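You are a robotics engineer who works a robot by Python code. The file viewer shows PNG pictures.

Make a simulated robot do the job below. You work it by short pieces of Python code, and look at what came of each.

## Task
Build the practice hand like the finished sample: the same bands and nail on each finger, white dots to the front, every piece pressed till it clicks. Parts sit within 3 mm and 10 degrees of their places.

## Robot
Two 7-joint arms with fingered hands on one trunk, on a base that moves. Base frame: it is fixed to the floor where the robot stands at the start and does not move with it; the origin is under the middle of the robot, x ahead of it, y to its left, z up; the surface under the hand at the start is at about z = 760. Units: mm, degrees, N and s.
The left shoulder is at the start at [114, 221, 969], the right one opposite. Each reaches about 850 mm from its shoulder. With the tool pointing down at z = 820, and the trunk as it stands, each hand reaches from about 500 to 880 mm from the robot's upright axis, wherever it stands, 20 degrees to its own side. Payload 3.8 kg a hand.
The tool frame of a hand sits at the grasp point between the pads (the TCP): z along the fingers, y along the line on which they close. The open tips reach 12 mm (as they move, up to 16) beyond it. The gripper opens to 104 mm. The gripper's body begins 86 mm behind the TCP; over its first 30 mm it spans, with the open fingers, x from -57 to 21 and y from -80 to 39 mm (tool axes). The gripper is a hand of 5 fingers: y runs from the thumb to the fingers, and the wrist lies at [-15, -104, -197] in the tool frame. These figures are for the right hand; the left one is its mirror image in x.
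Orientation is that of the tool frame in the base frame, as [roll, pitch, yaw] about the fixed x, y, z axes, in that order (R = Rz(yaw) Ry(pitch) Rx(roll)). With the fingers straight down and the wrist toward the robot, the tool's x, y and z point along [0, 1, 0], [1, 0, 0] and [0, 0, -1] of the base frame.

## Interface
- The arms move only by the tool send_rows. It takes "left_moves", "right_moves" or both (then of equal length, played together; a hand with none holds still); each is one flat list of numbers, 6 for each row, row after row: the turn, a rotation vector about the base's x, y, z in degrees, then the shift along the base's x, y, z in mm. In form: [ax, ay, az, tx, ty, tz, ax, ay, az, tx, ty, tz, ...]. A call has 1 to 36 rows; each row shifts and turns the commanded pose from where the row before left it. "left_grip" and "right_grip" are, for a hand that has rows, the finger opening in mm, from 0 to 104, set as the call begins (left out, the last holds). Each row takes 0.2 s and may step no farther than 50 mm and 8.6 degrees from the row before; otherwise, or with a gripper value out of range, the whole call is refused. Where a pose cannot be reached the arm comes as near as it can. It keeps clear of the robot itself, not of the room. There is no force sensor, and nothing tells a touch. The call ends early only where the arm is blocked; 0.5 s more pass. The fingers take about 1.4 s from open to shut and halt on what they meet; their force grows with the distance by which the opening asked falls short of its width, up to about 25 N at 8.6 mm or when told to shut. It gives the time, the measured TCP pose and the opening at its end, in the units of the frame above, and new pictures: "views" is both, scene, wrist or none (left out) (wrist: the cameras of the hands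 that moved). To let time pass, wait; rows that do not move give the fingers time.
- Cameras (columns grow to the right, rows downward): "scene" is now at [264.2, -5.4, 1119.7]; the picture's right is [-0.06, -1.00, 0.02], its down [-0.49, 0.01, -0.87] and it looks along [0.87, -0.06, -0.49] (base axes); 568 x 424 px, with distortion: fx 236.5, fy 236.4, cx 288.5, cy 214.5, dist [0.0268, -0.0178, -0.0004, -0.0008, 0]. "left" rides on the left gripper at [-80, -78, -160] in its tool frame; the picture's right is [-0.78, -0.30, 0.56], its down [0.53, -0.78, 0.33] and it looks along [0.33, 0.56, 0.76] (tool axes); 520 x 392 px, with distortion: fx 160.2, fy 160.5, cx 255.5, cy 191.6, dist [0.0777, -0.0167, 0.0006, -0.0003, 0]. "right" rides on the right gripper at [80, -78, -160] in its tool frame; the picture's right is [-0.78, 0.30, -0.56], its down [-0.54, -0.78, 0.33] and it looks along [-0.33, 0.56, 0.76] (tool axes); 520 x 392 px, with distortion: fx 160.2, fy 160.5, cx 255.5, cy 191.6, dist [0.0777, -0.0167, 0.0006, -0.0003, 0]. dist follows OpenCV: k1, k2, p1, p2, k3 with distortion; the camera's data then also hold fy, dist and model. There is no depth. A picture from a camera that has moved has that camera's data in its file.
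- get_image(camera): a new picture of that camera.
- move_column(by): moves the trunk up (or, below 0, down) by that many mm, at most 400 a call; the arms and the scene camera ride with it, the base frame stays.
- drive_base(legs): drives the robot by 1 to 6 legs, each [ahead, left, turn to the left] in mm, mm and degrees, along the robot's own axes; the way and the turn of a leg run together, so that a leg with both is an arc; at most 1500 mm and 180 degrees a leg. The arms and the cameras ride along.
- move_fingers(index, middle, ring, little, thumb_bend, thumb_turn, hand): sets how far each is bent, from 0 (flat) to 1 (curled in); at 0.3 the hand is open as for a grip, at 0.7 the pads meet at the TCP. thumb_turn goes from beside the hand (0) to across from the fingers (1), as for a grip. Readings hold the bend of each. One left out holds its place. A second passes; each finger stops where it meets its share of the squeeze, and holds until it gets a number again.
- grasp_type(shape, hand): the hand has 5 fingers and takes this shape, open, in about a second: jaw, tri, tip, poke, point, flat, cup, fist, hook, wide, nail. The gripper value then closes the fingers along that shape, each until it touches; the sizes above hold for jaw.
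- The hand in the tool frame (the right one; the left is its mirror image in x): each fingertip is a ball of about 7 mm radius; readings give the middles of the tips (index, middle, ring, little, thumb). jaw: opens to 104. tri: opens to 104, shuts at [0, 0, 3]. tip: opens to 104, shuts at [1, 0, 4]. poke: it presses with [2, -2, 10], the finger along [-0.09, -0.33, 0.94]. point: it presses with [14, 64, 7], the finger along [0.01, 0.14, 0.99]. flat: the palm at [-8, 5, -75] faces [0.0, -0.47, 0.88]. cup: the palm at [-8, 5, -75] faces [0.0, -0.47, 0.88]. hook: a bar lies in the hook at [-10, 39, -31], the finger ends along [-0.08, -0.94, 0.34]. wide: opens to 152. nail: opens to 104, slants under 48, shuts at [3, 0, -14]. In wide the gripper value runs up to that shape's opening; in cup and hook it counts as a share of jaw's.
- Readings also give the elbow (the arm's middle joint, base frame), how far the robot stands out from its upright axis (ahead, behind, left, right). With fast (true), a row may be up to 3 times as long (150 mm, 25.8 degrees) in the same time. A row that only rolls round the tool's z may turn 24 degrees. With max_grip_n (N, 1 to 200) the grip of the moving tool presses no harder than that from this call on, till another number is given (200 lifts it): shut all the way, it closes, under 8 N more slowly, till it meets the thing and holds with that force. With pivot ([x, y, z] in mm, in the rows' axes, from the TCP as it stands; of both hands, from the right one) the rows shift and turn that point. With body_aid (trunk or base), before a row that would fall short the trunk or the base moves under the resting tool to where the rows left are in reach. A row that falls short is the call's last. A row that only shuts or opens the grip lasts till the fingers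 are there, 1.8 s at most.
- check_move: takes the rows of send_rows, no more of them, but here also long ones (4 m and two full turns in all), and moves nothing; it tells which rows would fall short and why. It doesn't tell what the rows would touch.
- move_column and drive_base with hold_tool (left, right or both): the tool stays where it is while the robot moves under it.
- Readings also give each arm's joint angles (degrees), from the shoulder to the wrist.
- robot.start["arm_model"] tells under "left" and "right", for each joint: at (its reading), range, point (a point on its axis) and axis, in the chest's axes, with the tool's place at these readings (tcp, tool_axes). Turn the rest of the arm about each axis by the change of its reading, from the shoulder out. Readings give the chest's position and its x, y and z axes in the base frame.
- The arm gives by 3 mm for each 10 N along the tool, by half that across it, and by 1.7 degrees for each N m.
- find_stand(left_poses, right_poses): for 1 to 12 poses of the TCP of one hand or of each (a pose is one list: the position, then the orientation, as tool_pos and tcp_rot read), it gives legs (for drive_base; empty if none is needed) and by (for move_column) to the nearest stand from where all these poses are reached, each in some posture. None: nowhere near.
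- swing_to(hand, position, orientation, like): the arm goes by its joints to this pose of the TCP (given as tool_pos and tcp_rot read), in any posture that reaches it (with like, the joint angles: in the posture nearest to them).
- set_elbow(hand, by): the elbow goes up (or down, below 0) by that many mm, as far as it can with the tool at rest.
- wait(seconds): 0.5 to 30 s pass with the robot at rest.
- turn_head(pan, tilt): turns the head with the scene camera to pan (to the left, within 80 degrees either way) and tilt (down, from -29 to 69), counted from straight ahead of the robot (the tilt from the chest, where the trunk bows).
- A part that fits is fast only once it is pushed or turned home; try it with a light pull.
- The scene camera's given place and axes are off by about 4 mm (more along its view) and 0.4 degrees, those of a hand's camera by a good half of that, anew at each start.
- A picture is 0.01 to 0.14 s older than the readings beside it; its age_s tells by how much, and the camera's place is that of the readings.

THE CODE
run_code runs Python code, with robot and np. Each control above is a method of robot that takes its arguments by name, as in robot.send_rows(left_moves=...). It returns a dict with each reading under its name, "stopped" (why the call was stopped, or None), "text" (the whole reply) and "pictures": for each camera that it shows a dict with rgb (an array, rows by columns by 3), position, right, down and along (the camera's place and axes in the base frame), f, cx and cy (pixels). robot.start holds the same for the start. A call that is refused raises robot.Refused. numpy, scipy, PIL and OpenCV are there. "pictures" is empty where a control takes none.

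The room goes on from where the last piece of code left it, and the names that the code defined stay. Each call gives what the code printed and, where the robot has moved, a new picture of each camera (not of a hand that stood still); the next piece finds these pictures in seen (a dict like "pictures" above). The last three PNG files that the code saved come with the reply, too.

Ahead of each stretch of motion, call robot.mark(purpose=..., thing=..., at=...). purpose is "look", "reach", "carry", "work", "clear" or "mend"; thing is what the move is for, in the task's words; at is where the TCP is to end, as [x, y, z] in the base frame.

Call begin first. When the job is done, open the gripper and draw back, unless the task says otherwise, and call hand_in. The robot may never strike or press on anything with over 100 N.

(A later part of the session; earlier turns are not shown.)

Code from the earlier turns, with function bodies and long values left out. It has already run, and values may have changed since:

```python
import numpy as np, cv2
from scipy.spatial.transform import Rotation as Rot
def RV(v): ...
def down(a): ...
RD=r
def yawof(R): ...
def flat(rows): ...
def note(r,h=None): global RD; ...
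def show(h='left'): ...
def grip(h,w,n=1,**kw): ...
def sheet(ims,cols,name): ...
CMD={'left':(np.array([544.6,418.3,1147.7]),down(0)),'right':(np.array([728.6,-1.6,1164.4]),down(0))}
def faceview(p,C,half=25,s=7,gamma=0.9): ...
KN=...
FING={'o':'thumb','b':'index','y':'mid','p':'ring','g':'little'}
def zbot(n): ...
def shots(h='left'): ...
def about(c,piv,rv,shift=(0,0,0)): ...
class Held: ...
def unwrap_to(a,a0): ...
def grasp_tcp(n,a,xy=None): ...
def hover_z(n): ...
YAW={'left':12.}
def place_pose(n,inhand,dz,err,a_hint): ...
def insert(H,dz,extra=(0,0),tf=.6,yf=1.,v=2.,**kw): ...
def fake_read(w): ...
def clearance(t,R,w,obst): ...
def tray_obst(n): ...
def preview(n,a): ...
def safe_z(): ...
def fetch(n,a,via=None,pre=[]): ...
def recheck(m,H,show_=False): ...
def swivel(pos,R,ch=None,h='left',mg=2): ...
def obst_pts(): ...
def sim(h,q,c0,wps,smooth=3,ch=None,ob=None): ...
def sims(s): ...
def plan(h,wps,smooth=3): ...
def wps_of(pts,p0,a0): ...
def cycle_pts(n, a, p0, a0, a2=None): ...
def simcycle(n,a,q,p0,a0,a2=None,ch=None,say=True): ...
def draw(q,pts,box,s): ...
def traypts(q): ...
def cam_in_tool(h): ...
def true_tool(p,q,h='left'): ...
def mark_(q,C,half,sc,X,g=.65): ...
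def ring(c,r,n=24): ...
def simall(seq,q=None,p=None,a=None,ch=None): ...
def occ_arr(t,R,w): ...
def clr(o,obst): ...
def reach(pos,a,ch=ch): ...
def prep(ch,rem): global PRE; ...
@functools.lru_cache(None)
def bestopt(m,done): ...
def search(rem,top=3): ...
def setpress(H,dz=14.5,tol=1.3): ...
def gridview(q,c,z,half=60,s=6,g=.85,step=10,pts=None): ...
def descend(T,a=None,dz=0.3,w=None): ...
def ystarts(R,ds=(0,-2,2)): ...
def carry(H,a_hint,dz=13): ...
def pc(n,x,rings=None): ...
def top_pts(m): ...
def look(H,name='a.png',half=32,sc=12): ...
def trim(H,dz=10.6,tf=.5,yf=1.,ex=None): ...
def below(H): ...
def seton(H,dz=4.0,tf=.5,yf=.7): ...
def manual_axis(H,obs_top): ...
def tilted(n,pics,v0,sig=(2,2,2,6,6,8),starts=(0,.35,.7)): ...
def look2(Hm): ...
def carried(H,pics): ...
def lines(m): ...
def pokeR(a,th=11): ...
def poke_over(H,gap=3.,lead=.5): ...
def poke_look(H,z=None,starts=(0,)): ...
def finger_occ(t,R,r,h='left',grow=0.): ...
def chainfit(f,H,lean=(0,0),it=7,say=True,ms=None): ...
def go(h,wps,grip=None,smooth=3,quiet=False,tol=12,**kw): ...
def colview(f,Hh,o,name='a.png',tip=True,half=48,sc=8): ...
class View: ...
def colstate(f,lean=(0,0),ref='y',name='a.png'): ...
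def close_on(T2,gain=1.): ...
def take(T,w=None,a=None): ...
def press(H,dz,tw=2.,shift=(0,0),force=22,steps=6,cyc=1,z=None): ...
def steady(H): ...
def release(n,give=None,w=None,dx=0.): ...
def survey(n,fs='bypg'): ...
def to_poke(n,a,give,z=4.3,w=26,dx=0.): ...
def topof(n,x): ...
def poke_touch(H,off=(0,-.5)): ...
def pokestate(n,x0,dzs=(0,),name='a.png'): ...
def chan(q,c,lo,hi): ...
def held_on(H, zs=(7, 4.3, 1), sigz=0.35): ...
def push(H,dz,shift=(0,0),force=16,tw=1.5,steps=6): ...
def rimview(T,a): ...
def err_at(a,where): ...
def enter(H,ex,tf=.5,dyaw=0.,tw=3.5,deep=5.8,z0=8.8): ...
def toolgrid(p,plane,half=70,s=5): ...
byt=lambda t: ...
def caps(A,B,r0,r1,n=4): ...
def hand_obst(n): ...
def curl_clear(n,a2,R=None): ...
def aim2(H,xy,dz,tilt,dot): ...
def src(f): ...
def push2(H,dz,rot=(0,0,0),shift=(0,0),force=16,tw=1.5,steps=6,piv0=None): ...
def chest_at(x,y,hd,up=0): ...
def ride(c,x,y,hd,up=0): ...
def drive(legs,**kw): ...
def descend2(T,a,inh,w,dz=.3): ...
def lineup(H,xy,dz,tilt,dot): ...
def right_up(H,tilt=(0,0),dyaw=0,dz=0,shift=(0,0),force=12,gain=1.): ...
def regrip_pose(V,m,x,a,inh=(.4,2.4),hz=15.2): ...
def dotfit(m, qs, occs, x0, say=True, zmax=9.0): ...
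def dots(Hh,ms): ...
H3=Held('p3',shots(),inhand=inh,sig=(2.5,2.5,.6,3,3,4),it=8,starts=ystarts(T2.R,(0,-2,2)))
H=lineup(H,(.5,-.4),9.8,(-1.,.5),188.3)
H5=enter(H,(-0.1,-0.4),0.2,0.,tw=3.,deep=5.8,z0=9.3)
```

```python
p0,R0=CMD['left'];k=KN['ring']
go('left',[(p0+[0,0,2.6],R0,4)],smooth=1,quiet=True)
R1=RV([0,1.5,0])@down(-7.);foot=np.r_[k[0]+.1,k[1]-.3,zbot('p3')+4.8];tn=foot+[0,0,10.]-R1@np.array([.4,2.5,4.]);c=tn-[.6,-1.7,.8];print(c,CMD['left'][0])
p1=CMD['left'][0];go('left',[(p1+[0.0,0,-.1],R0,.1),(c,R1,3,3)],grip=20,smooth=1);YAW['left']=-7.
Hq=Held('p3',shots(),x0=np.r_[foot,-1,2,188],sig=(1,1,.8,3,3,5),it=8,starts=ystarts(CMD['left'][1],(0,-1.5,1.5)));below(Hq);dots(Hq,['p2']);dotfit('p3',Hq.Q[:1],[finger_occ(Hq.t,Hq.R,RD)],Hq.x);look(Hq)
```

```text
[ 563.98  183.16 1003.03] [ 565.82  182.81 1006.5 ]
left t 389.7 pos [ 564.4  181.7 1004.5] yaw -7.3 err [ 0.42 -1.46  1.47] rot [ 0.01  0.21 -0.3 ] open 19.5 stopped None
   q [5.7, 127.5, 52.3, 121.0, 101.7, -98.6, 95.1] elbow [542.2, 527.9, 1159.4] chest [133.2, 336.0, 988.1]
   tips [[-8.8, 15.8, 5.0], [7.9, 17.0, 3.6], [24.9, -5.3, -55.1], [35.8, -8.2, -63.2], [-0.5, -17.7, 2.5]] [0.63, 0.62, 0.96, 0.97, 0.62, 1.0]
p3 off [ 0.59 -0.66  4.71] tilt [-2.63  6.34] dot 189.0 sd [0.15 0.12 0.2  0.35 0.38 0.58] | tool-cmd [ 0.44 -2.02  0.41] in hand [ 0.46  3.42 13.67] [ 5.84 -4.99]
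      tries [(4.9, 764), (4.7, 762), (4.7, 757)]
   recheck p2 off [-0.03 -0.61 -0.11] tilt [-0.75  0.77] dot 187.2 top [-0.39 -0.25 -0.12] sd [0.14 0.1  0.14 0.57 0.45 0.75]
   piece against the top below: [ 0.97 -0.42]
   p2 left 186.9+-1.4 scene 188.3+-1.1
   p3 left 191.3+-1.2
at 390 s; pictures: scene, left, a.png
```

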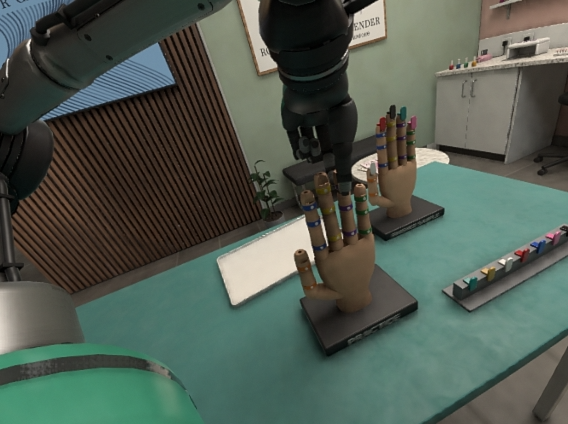

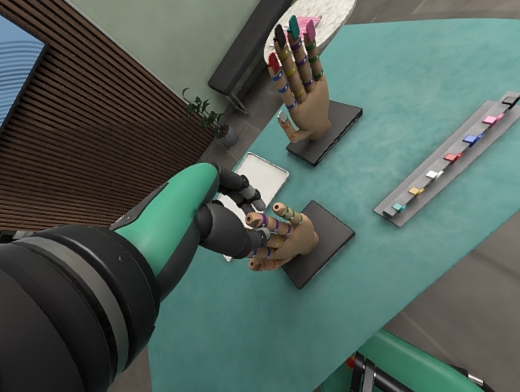

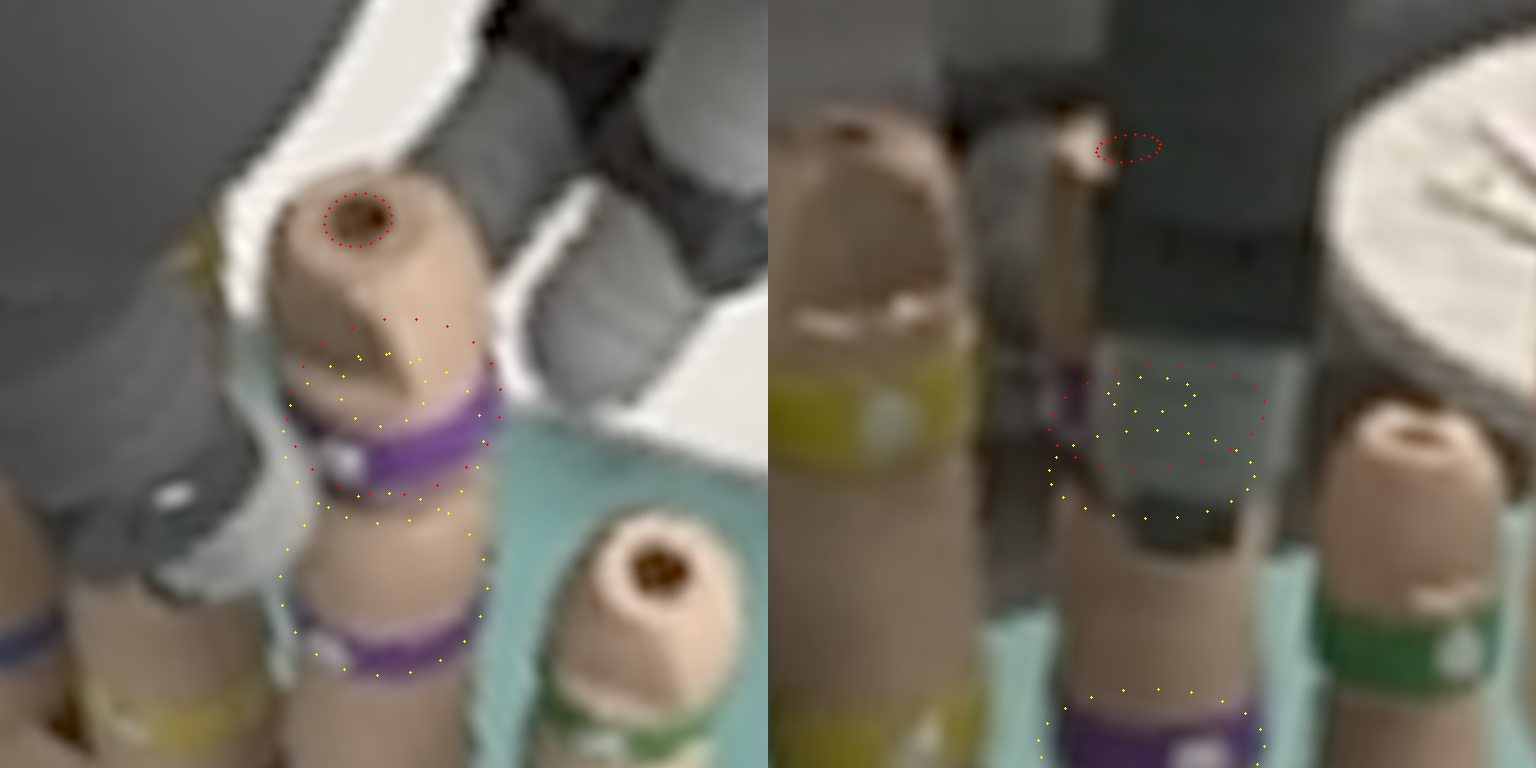

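```python
grip('left',0,max_grip_n=9)
Hq.inhand=(Hq.inhand[0],Rot.from_rotvec([0,0,0]).as_matrix()@Hq.inhand[1])
H6=push2(Hq,3.5,shift=(0.3,-.6),force=15,tw=1.5,steps=5);print(steady(H6));look(H6)
```

```text
left t 390.6 pos [ 565.1  178.2 1004.4] yaw -7.3 err [ 1.12 -4.96  1.37] rot [ 0.12  0.3  -0.3 ] open 11.8 stopped None
   q [5.6, 127.6, 52.3, 121.0, 101.7, -98.6, 95.1] elbow [542.7, 530.0, 1155.2] chest [133.3, 335.8, 988.1]
   tips [[-8.7, 9.8, 4.4], [7.6, 13.2, 3.9], [25.1, -7.2, -54.8], [35.7, -8.4, -61.2], [0.0, -15.9, 3.2]] [0.67, 0.65, 0.95, 0.96, 0.63, 1.0]
left t 392.1 pos [ 566.4  180.9 1002. ] yaw -7.1 err [ 2.12 -1.66  2.47] rot [-0.21  0.04 -0.1 ] open 9.0 stopped None
   q [5.6, 127.6, 52.0, 121.2, 101.4, -98.2, 95.4] elbow [542.7, 530.0, 1155.2] chest [132.8, 335.9, 988.1]
   tips [[-7.4, 8.7, 3.6], [9.1, 11.5, 3.5], [24.9, -5.2, -64.8], [37.3, -5.3, -70.7], [0.9, -11.6, 1.6]] [0.69, 0.67, 1.0, 1.0, 0.66, 1.0]
p3 off [ 2.02 -1.16  3.71] tilt [1.06 6.73] dot 185.8 sd [0.21 0.21 0.19 0.46 0.51 0.58] | tool-cmd [ 0.51 -2.73  1.12] in hand [ 1.43  4.3  11.87] [ 6.59 -1.27]
      tries [(3.0, 904), (2.4, 1187), (3.7, 728)]
   recheck p2 off [ 0.33 -0.48 -0.09] tilt [-1.67 -0.13] dot 187.6 top [-0.46 -0.54 -0.1 ] sd [0.14 0.1  0.14 0.59 0.44 1.02]
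   piece against the top below: [ 2.49 -0.61]
False
at 392 s; pictures: scene, left, a.png
```

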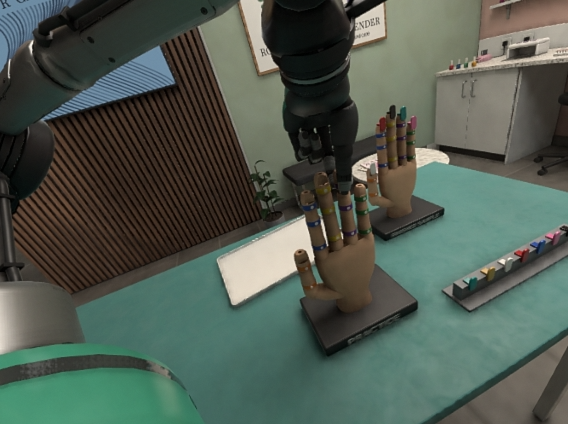

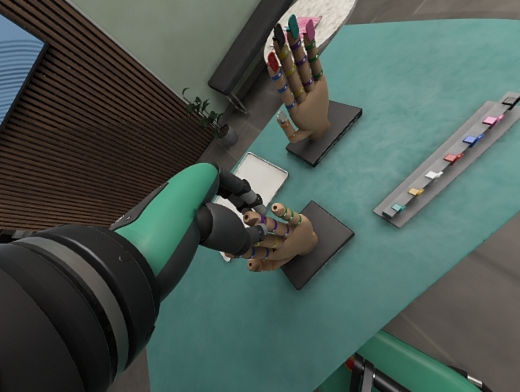

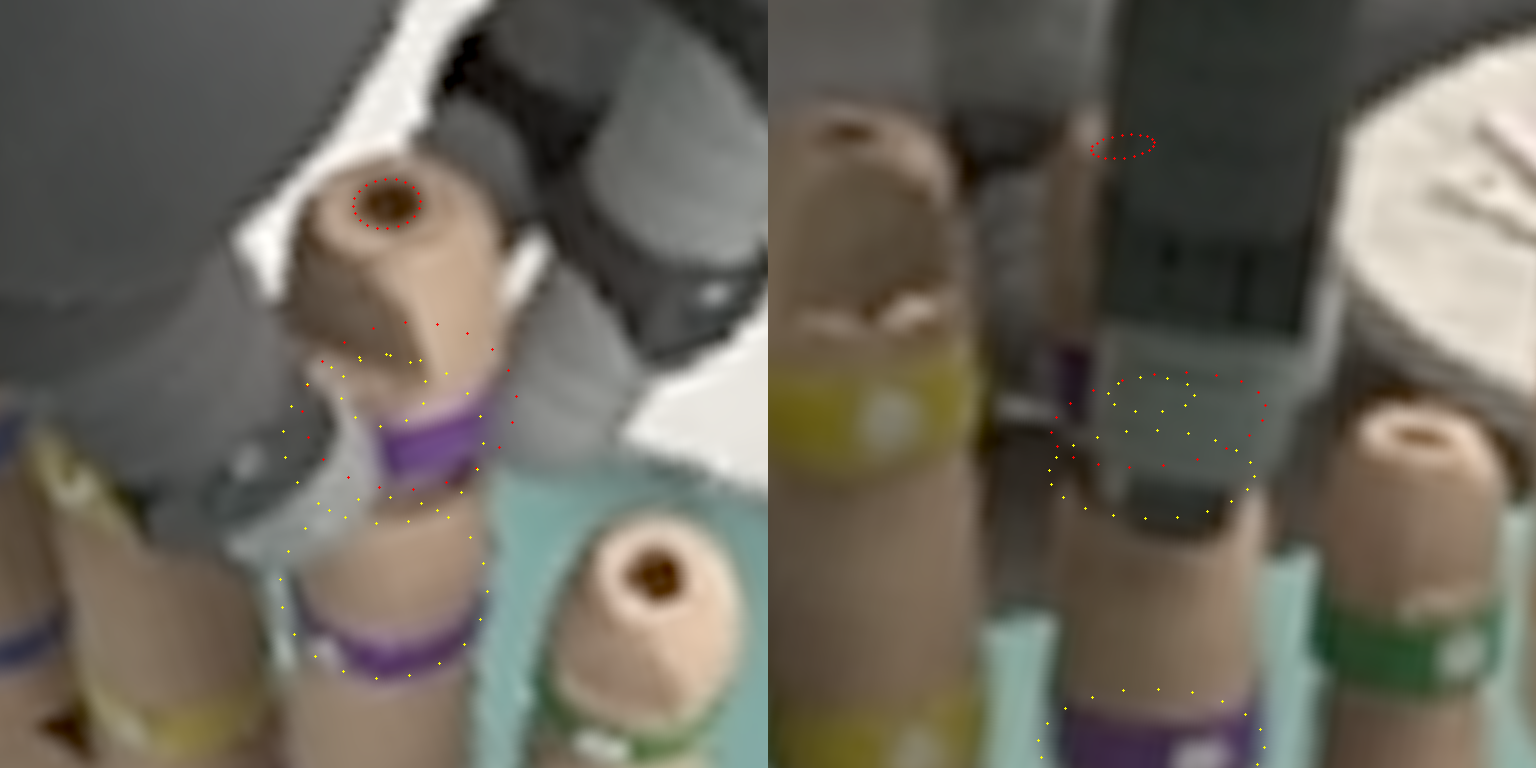

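```python
k=KN['ring']
for z in (4.,5.,6.):
    Hx=Held('p3',H6.pics,x0=np.r_[k[0],k[1]-.4,zbot('p3')+z,3,6,189],sig=(.25,.25,1.,4,4,3),it=10)
    print(round(Hx.cost))
C=np.r_[k[:2],zbot('p3')+10]
sheet([faceview(Hh.Q[1],C,22,12) for Hh in (H5,Hq,H6)]+[faceview(Hh.Q[0],C,22,12) for Hh in (H5,Hq,H6)],3,'a.png')
```

```text
p3 off [ 0.43 -0.45  4.73] tilt [3.48 3.25] dot 186.6 sd [0.18 0.17 0.2  0.48 0.48 0.68] | tool-cmd [ 0.51 -2.73  1.12] in hand [ 1.92  2.61 10.89] [3.45 1.57]
815
p3 off [ 0.38 -0.76  5.1 ] tilt [3.18 3.65] dot 186.3 sd [0.17 0.17 0.21 0.44 0.48 0.71] | tool-cmd [ 0.51 -2.73  1.12] in hand [ 1.61  2.59 10.52] [3.82 1.22]
898
p3 off [ 0.13 -0.56  5.64] tilt [3.06 2.62] dot 186.5 sd [0.18 0.18 0.25 0.51 0.52 0.73] | tool-cmd [ 0.51 -2.73  1.12] in hand [1.77 2.3  9.99] [2.78 1.23]
945
at 392 s; pictures: a.png
```

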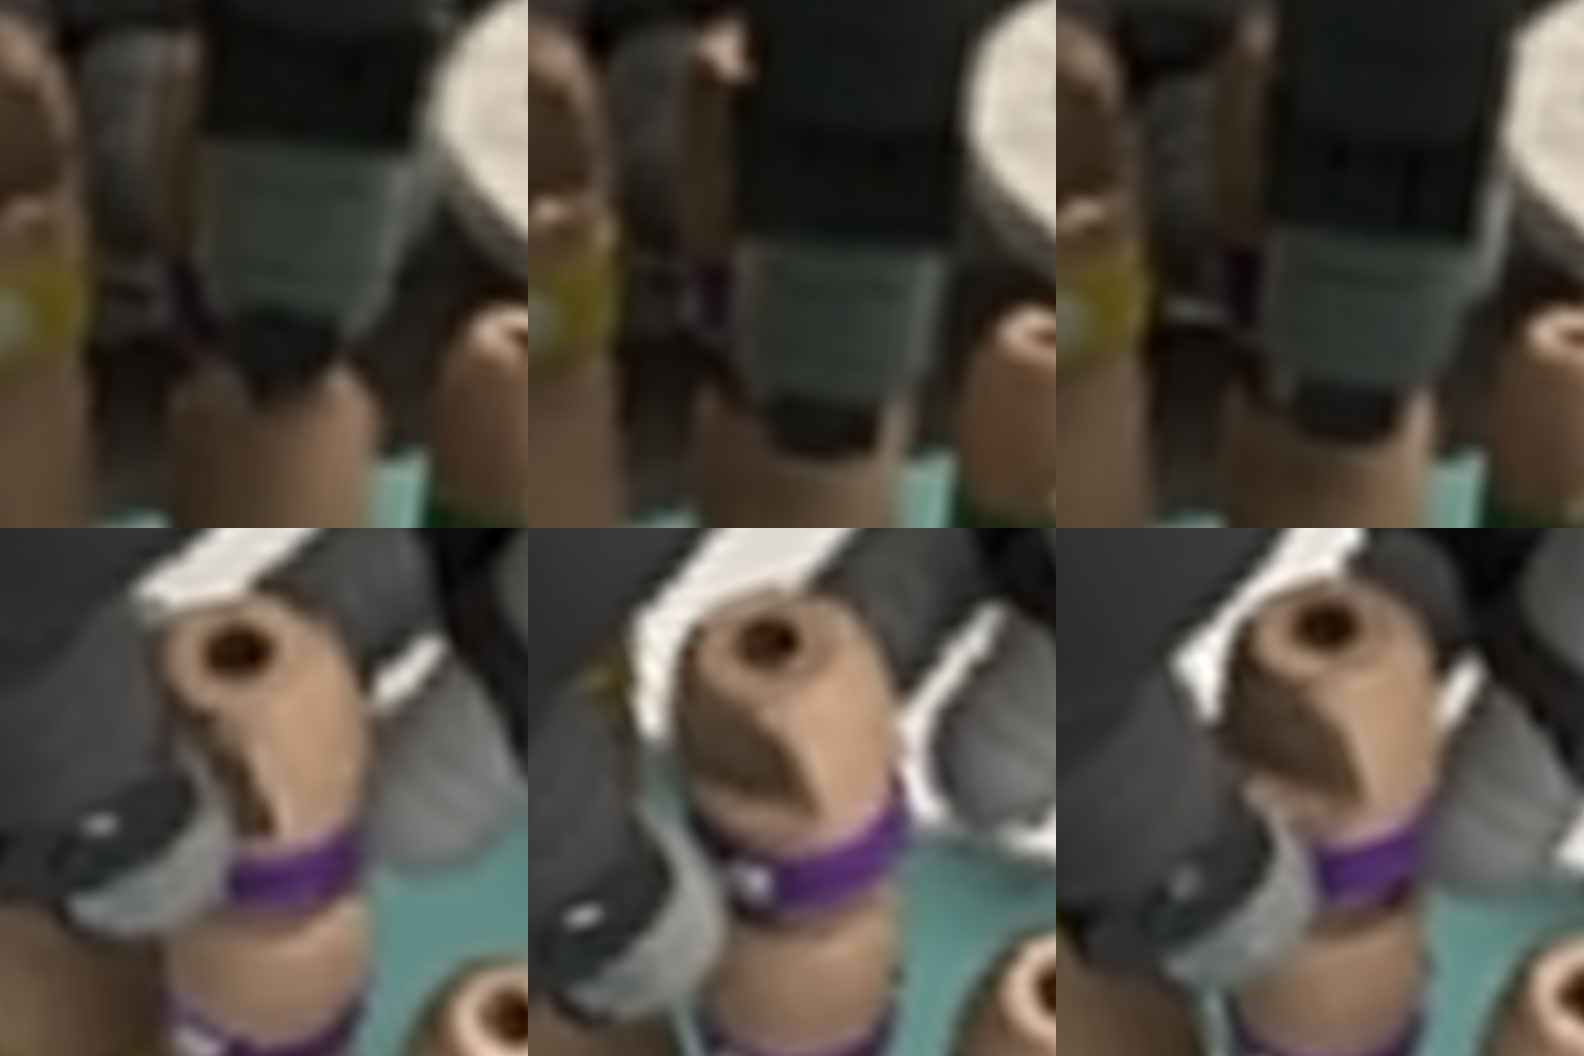

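```python
H6=Held('p3',H6.pics,x0=np.r_[k[0],k[1]-.4,zbot('p3')+4.4,3,4,189],sig=(.25,.25,1.,4,4,3),it=10)
def onpeg(n,xy,z,tilt,dot,zs=None,sg=(.35,.35,1.5,3,3,3)):
    k=KN[FING[n[0]]];pics=shots();return Held(n,pics,x0=np.r_[k[0]+xy[0],k[1]+xy[1],zbot(n)+z,tilt,dot],sig=sg,it=10,starts=[np.array([0,0,d-z,0,0,0.]) for d in (zs or [z])])
def pushrows(H,dz,rot=(0,0,0),shift=(0,0),force=16,tw=1.5,steps=6,piv0=None):
    c0=CMD['left'];piv=c0[0]+H.x[:3]-H.t;kp=piv if piv0 is None else piv0+c0[0]-H.t
    w=[]
    for f,t in zip(np.linspace(0,1,steps+1)[1:],tw*np.sin(np.linspace(0,2*np.pi,steps+1)[1:])):
        g=min(1,f*1.6);c=about(c0,piv,(0,0,t));w.append(about(c,kp,np.array(rot,float)*g,(shift[0]*g,shift[1]*g,-dz*f)))
    rows=[];c=c0
    for p,R in w: rows.append(np.r_[Rot.from_matrix(R@c[1].T).as_rotvec(degrees=True),p-c[0]]);c=(p,R)
    t=robot.check_move(left_moves=flat(rows))['text']
    if 'every row is in reach' not in t: raise RuntimeError(t)
    r=robot.send_rows(left_moves=flat(rows),max_grip_n=force);CMD['left']=c;note(r,'left');show();YAW['left']=unwrap_to(yawof(c[1]),YAW['left'])
pushrows(H6,4.,rot=(3.,-2.,0),shift=(-.2,-.3),force=17,tw=2.)
H7=onpeg('p3',(0,-.5),3.5,(0,1),189,[4.7,3.5,.3]);below(H7);look(H7)
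```

```text
p3 off [ 0.57 -0.54  4.66] tilt [3.26 3.45] dot 186.5 sd [0.15 0.15 0.18 0.37 0.43 0.69] | tool-cmd [ 0.51 -2.73  1.12] in hand [ 1.86  2.76 10.95] [3.63 1.32]
left t 393.6 pos [565.  178.8 999.1] yaw -7.1 err [ 1.3  -2.89  3.76] rot [-0.26 -0.14 -0.15] open 9.0 stopped None
   q [5.0, 130.4, 51.5, 120.9, 100.9, -99.1, 95.3] elbow [534.7, 517.4, 1167.2] chest [132.8, 334.5, 989.3]
   tips [[-9.0, 8.8, 4.1], [10.5, 10.7, 3.6], [24.5, -4.2, -65.6], [37.3, -5.3, -70.7], [0.9, -11.6, 1.6]] [0.69, 0.68, 1.0, 1.0, 0.66, 1.0]
p3 off [ 0.29 -0.74  2.11] tilt [ 0.75 -2.86] dot 187.3 sd [0.16 0.18 0.22 0.53 0.47 0.76] | tool-cmd [ 0.98 -2.63  2.01] in hand [ 1.81  2.19 10.4 ] [0.24 1.44]
      tries [(5.1, 1114), (4.1, 1085), (2.1, 910)]
   recheck p2 off [-0.17 -0.45 -0.28] tilt [ 0.86 -0.17] dot 187.6 top [ 0.24 -0.53 -0.28] sd [0.14 0.12 0.17 0.73 0.57 0.91]
   piece against the top below: [ 0.05 -0.21]
at 394 s; pictures: scene, left, a.png
```

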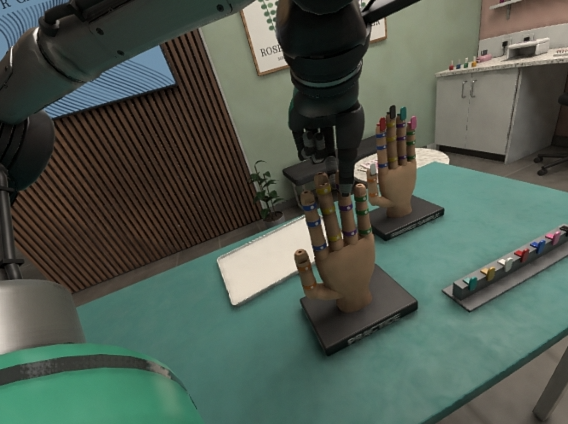

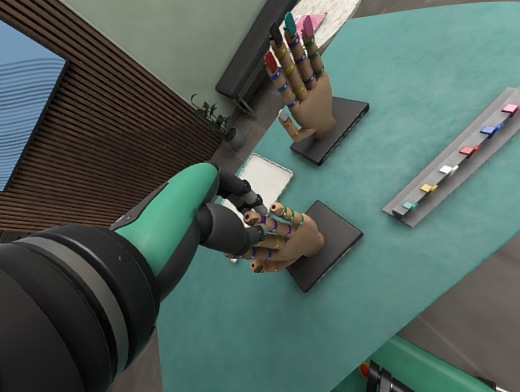

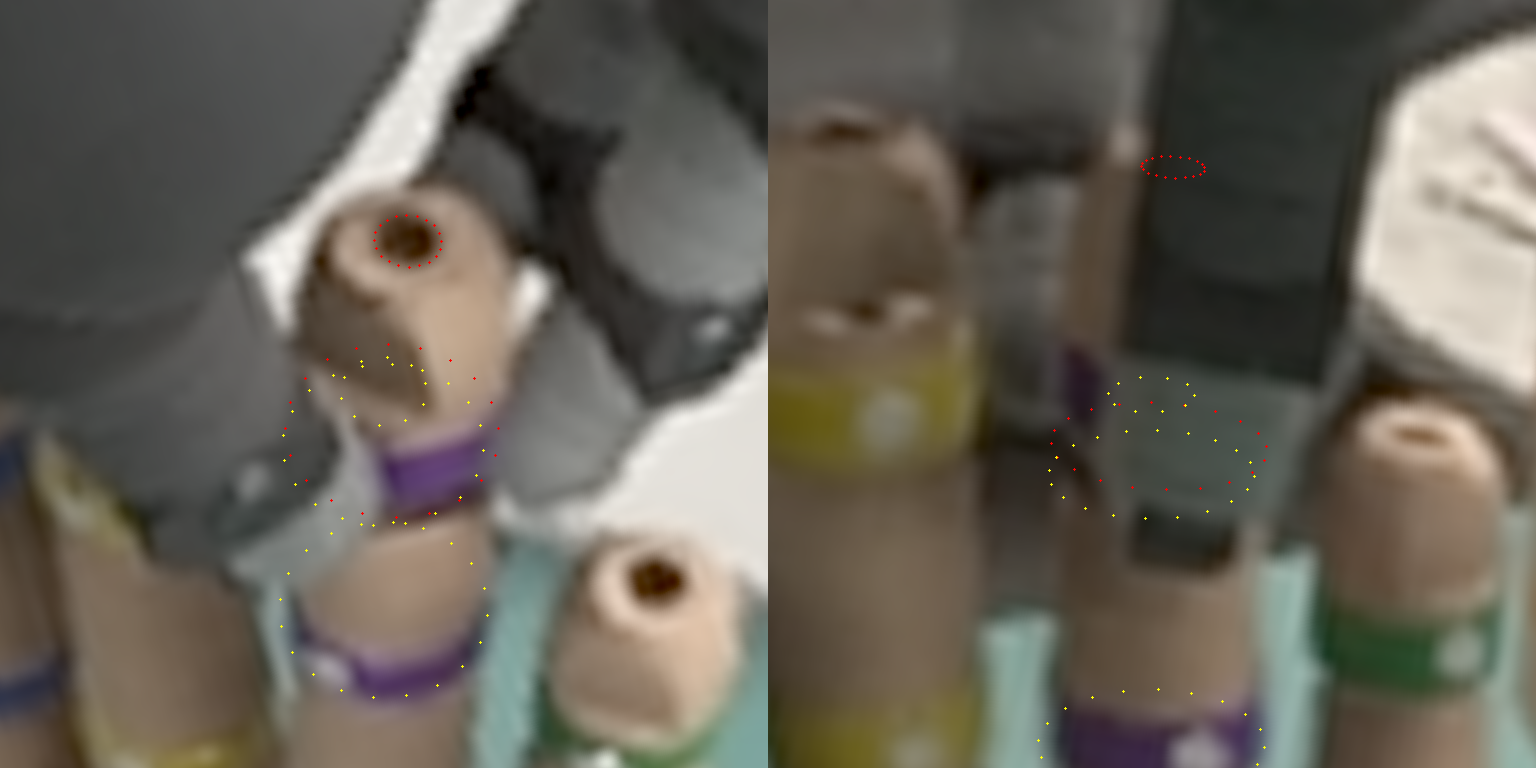

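```python
p0,R0=CMD['left'];k=KN['ring']
go('left',[(p0+[0,0,2.2],R0,4)],smooth=1,quiet=True)
R1=down(-7.);foot=np.r_[k[0]+.1,k[1]-.4,zbot('p3')+3.8];tn=foot+[0,0,10.8]-R1@np.array([.8,2.3,4.]);c=tn-[.5,-2.1,-1.2];print(c,CMD['left'][0])
p1=CMD['left'][0];go('left',[(p1+[0.0,0,.1],R0,.1),(c,R1,3,3)],grip=20,smooth=1);YAW['left']=-7.
Hq=onpeg('p3',(0,-.4),3.8,(0,0),189,[4.7,3.5,.3],sg=(.5,.5,1.5,3,3,3));below(Hq);dotfit('p3',Hq.Q[:1],[finger_occ(Hq.t,Hq.R,RD)],Hq.x);look(Hq)
```

```text
[ 564.13  183.04 1004.77] [563.7  181.69 997.54]
left t 396.1 pos [ 565.2  182.6 1003.7] yaw -7.0 err [ 1.07 -0.44 -1.07] rot [-0.04  0.51 -0.  ] open 21.1 stopped None
   q [6.4, 128.2, 51.8, 121.6, 101.2, -98.5, 95.9] elbow [541.7, 528.1, 1161.9] chest [133.4, 335.4, 988.5]
   tips [[-9.4, 17.1, 3.5], [8.3, 16.8, 4.6], [25.6, -7.7, -56.3], [35.3, -9.0, -62.6], [-0.3, -17.1, 3.8]] [0.62, 0.63, 0.95, 0.96, 0.62, 1.0]
p3 off [ 0.03 -0.6   4.  ] tilt [-0.2 -3.2] dot 186.7 sd [0.14 0.1  0.15 0.33 0.27 0.68] | tool-cmd [ 0.32 -2.08 -1.85] in hand [ 0.6   2.53 13.93] [-3.19 -0.19]
      tries [(3.9, 813), (4.0, 809), (3.6, 812)]
   recheck p2 off [ 0.17 -0.31 -0.18] tilt [-0.32  0.27] dot 186.5 top [ 0.02 -0.18 -0.18] sd [0.11 0.1  0.14 0.59 0.48 0.76]
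   piece against the top below: [ 0.   -0.42]
   p3 left 188.2+-2.1
at 396 s; pictures: scene, left, a.png
```

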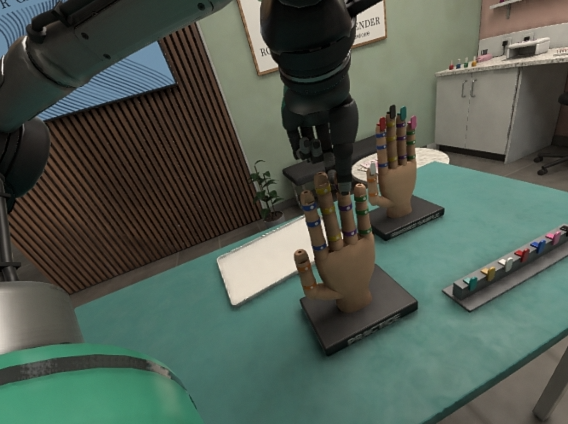

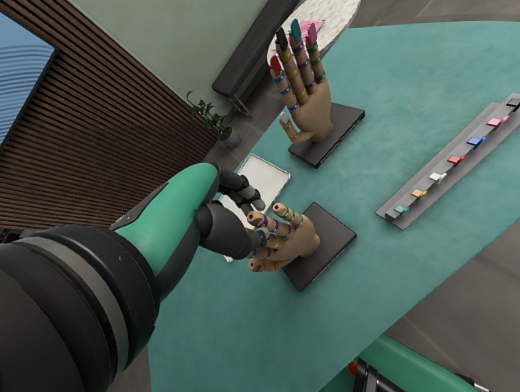

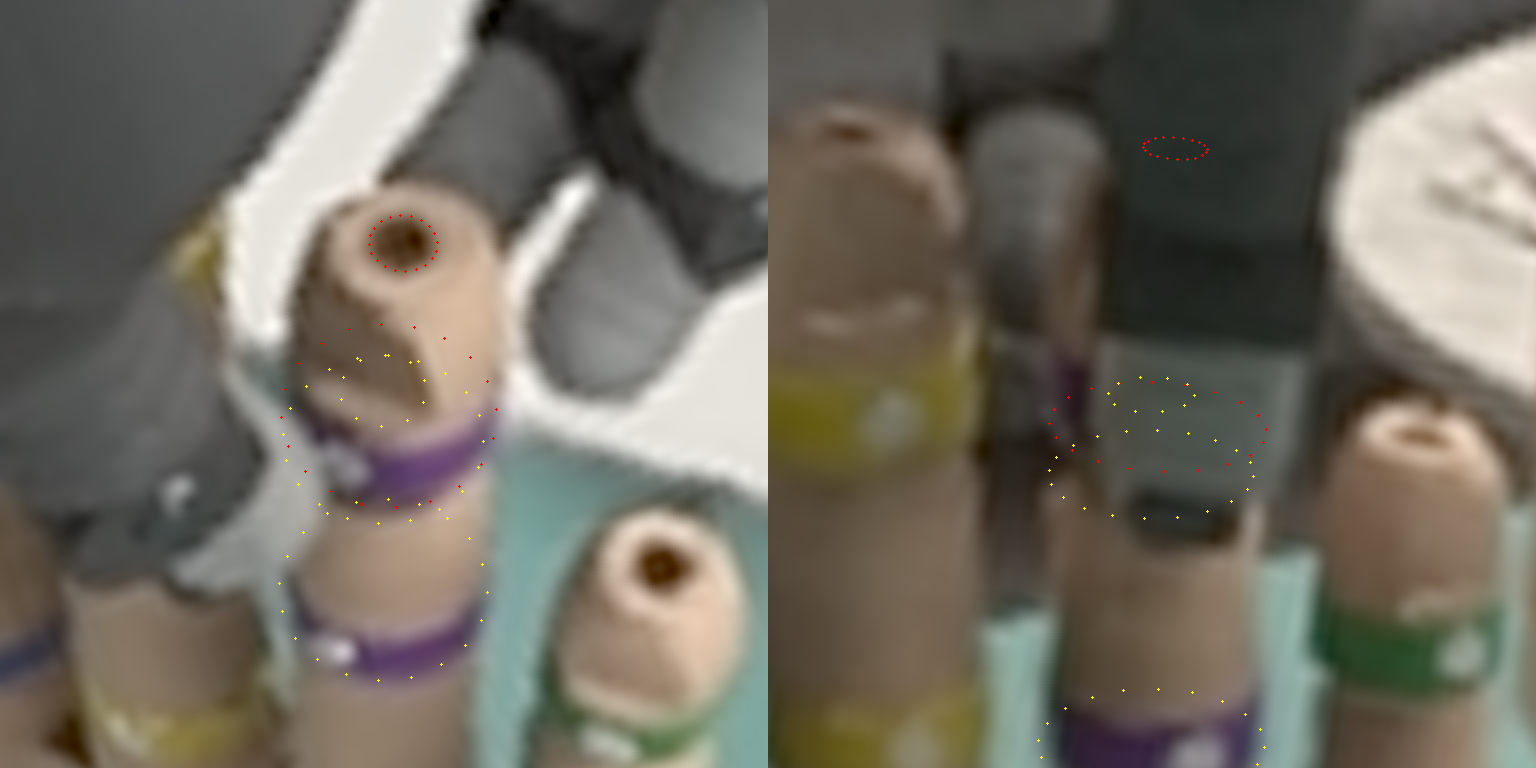

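```python
grip('left',0,max_grip_n=14)
pushrows(Hq,6.,rot=(-1.5,0,2.),shift=(.2,.0),force=20,tw=0.,steps=3)
H7=onpeg('p3',(0,-.4),3.5,(0,-1),189,[4.,2,.3]);below(H7);look(H7)
```

```text
left t 397.4 pos [ 565.   182.5 1003.9] yaw -7.0 err [ 0.87 -0.54 -0.87] rot [-0.04  0.51 -0.  ] open 11.3 stopped None
   q [6.4, 128.3, 51.8, 121.5, 101.3, -98.6, 95.8] elbow [541.7, 528.1, 1161.9] chest [133.3, 335.4, 988.5]
   tips [[-9.3, 11.2, 3.7], [8.5, 12.5, 2.7], [25.2, -6.4, -61.0], [36.7, -7.5, -65.3], [0.8, -12.1, 2.1]] [0.67, 0.67, 0.99, 1.0, 0.66, 1.0]
left t 398.3 pos [ 565.7  182.  1002.3] yaw -5.1 err [ 1.37 -1.32  3.53] rot [-0.13 -0.23 -0.09] open 10.7 stopped None
   q [6.7, 127.8, 51.2, 122.8, 100.5, -98.2, 98.8] elbow [538.5, 528.3, 1158.1] chest [133.1, 335.6, 988.9]
   tips [[-9.2, 10.2, 4.4], [8.5, 12.5, 2.7], [25.1, -5.8, -65.2], [37.5, -5.4, -69.5], [0.4, -10.7, 2.0]] [0.68, 0.67, 1.0, 1.0, 0.66, 1.0]
p3 off [ 0.51 -0.55  4.67] tilt [-1.31 -1.04] dot 188.3 sd [0.16 0.14 0.17 0.43 0.35 0.63] | tool-cmd [-0.21 -1.87  2.37] in hand [ 0.46  3.23 11.52] [-2.68 -0.86]
      tries [(4.6, 527), (4.7, 528), (4.7, 528)]
   recheck p2 off [ 0.29 -0.32  0.29] tilt [-1.02  1.11] dot 186.0 top [-0.19  0.2   0.28] sd [0.11 0.1  0.13 0.6  0.48 0.72]
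   piece against the top below: [ 0.7  -0.76]
at 398 s; pictures: scene, left, a.png
```

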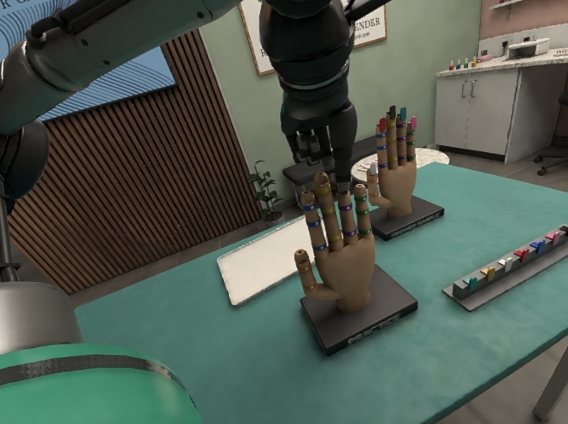

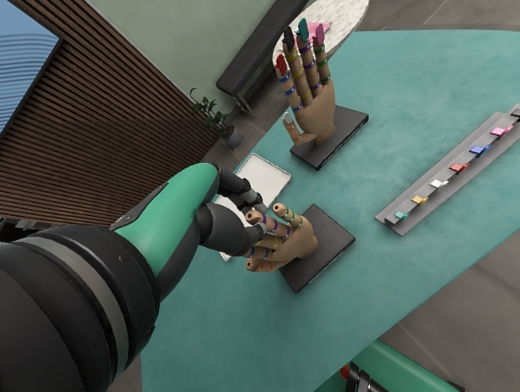

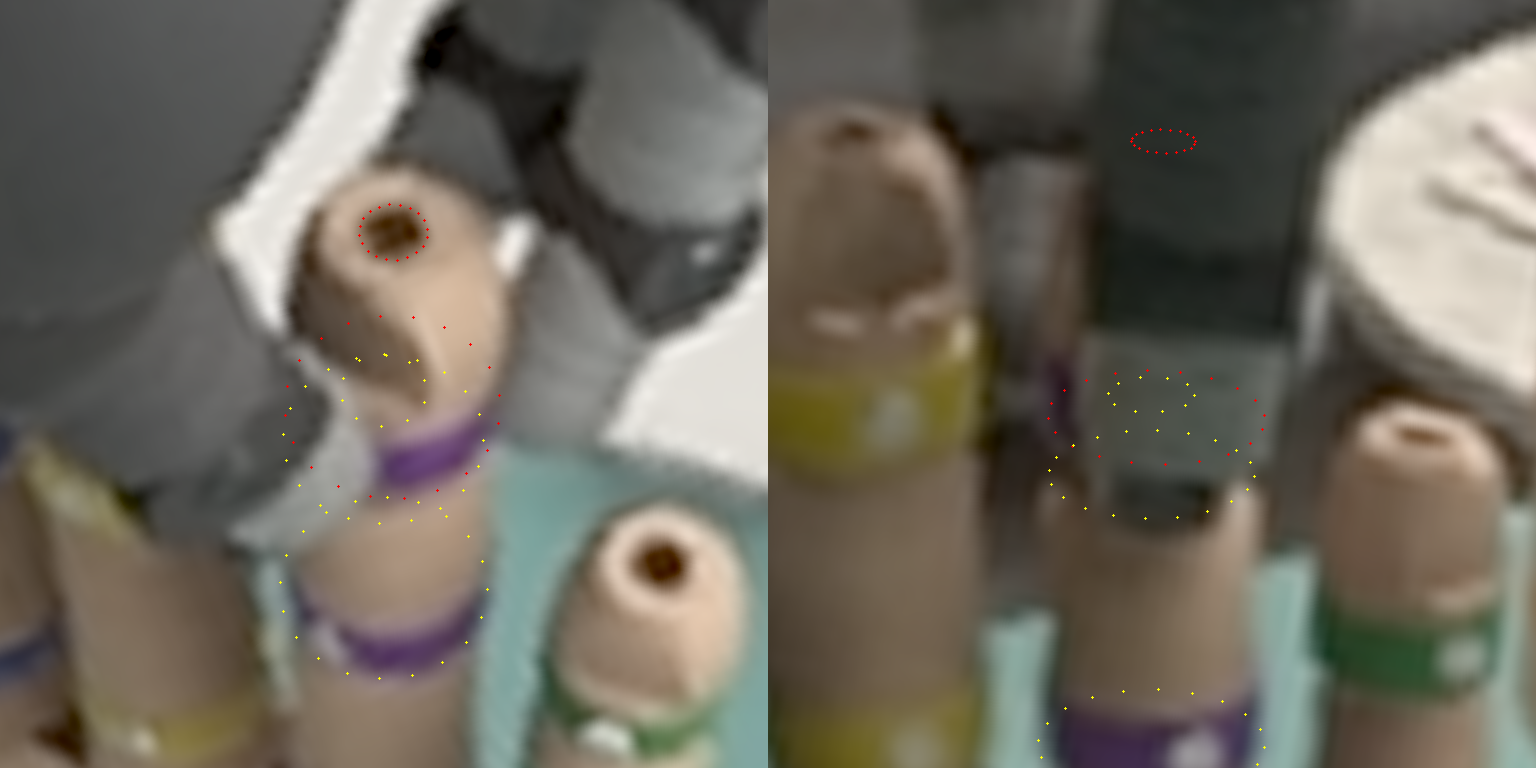

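```python
pushrows(H7,7.,shift=(.2,.0),force=23,tw=0.,steps=3)
H8=onpeg('p3',(0,-.4),1.5,(0,-1),189,[4.,2,.2]);below(H8);look(H8)
```

```text
left t 399.2 pos [564.1 181.3 997.3] yaw -5.0 err [-0.43 -2.02  5.53] rot [-0.13 -0.23  0.01] open 9.8 stopped None
   q [6.5, 127.6, 50.9, 123.4, 99.9, -97.8, 99.3] elbow [540.5, 530.9, 1161.3] chest [132.8, 335.8, 988.9]
   tips [[-10.1, 9.6, 2.4], [10.1, 10.4, 2.7], [25.1, -5.8, -65.2], [37.5, -5.4, -69.5], [0.4, -10.7, 2.0]] [0.68, 0.68, 1.0, 1.0, 0.66, 1.0]
p3 off [ 0.57 -1.3   1.52] tilt [-0.56 -1.73] dot 187.9 sd [0.17 0.14 0.23 0.44 0.36 0.76] | tool-cmd [-0.1  -2.43  4.88] in hand [ 0.21  2.98 10.18] [-3.3   0.08]
      tries [(1.3, 624), (1.5, 620), (1.5, 623)]
   recheck p2 off [ 0.54 -0.27 -0.56] tilt [ 1.79 -0.74] dot 187.7 top [ 1.38 -0.62 -0.57] sd [0.14 0.1  0.16 0.62 0.53 0.86]
   piece against the top below: [-0.81 -0.67]
at 399 s; pictures: scene, left, a.png
```

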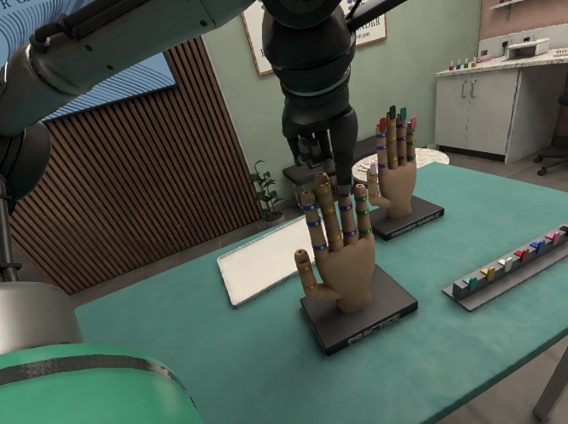

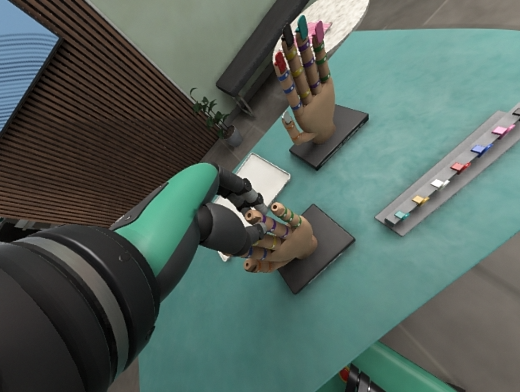

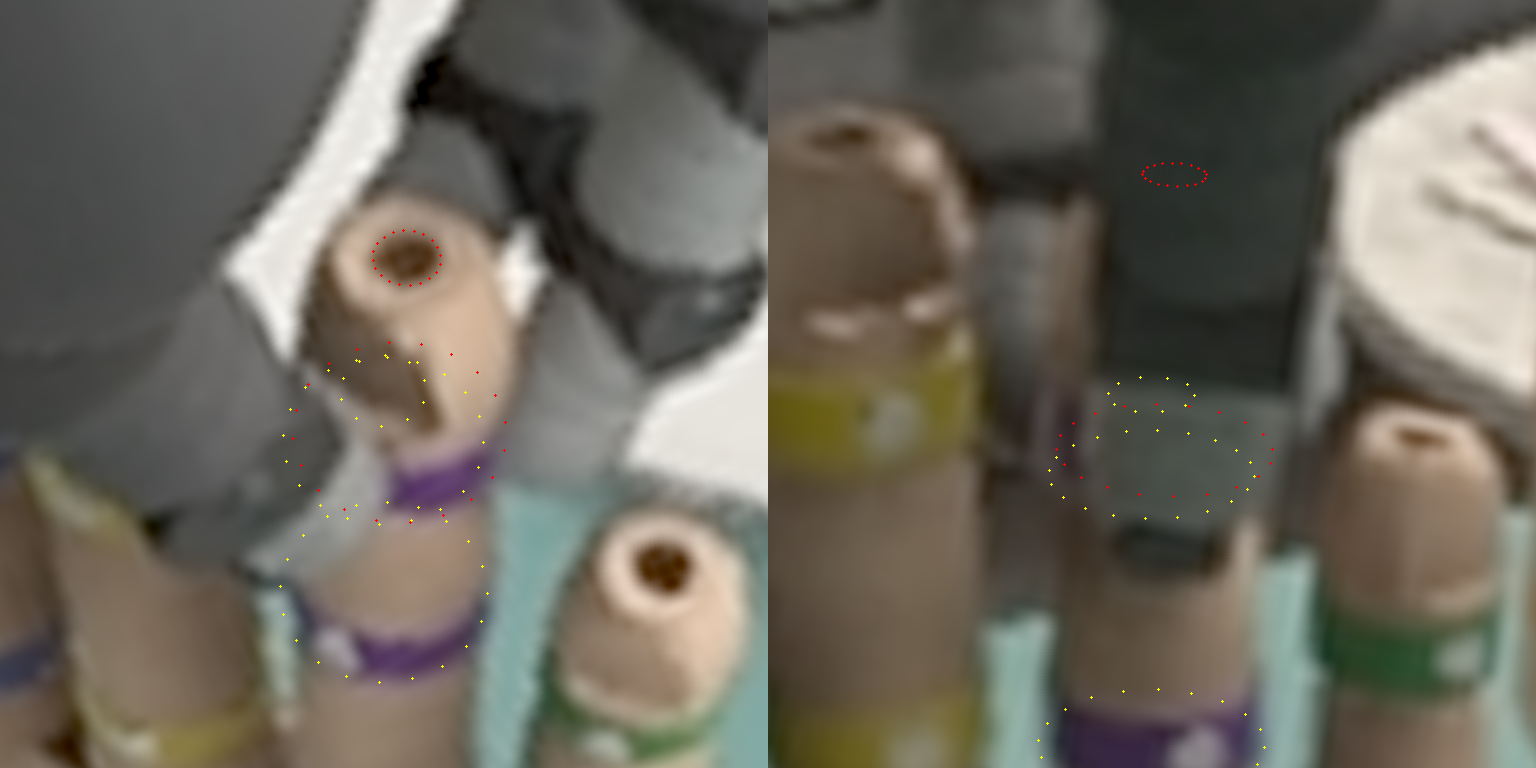

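```python
V=release('p3',give=5.5,w=22,dx=-.3);dots(V,['p1','p2','p3','y3','g3']);
```

```text
7 rows: every row is in reach | model: arm clearance 147, ik err 0.2, lowest elbow 1160, margin 12, max step 4, q end [   9.  132.   54.  113.  105. -103.   92.] elbow [ 524.  522. 1180.]
   tool-cmd [ 1.06 -1.99 -2.58]
    b1 foot [-0.56  0.05 -0.37] tilt [-0.88 -0.35] dot 190.2 top [-1.17 -0.19 -0.37] cost 1.02
    b2 foot [-0.28 -0.45 -0.29] tilt [0.34 1.13] dot 193.4 top [-0.13  0.05 -0.3 ] cost 1.11
    b3 foot [ 1.7  -0.04 -1.44] tilt [-1.97  0.24] dot 193.0 top [ 0.86  0.06 -1.45] cost 0.61
    y1 foot [-1.04 -0.07  0.2 ] tilt [1.19 1.08] dot 196.7 top [-0.1   0.78  0.18] cost 0.86
    y2 foot [-0.52  1.04 -0.12] tilt [0.99 0.32] dot 191.7 top [-0.02  1.21 -0.13] cost 0.52
    y3 foot [ 0.01  1.02 -0.21] tilt [0.32 1.79] dot 185.9 top [ 0.16  1.84 -0.23] cost 0.51
    p1 foot [-0.6   0.12 -0.17] tilt [0.25 0.1 ] dot 189.4 top [-0.41  0.19 -0.17] cost 0.62
    p2 foot [ 0.15 -0.23 -0.34] tilt [ 1.56 -0.42] dot 187.4 top [ 0.88 -0.43 -0.35] cost 0.91
    p3 foot [ 1.04 -0.43 -0.39] tilt [-1.44 -0.71] dot 189.9 top [ 0.41 -0.74 -0.4 ] cost 0.93
    g1 foot [-0.68  0.37  0.12] tilt [0.31 0.03] dot 195.5 top [-0.5   0.38  0.12] cost 0.65
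    g2 foot [-0.09  0.09 -0.76] tilt [1.48 0.16] dot 196.7 top [ 0.45  0.15 -0.76] cost 1.18
    g3 foot [ 0.52  0.   -0.54] tilt [-1.64 -2.07] dot 193.8 top [-0.12 -0.81 -0.56] cost 1.04
   p1 left 188.4+-1.6 scene 190.6+-1.4
   p2 left 188.2+-2.4 scene 188.3+-1.2
   p3 left 190.9+-1.2 scene 192.1+-1.6
   y3 left nan+-99.0 scene 186.0+-1.9
   g3 left 195.7+-2.3 scene 199.5+-2.0
at 403 s; pictures: scene, left, a.png
```

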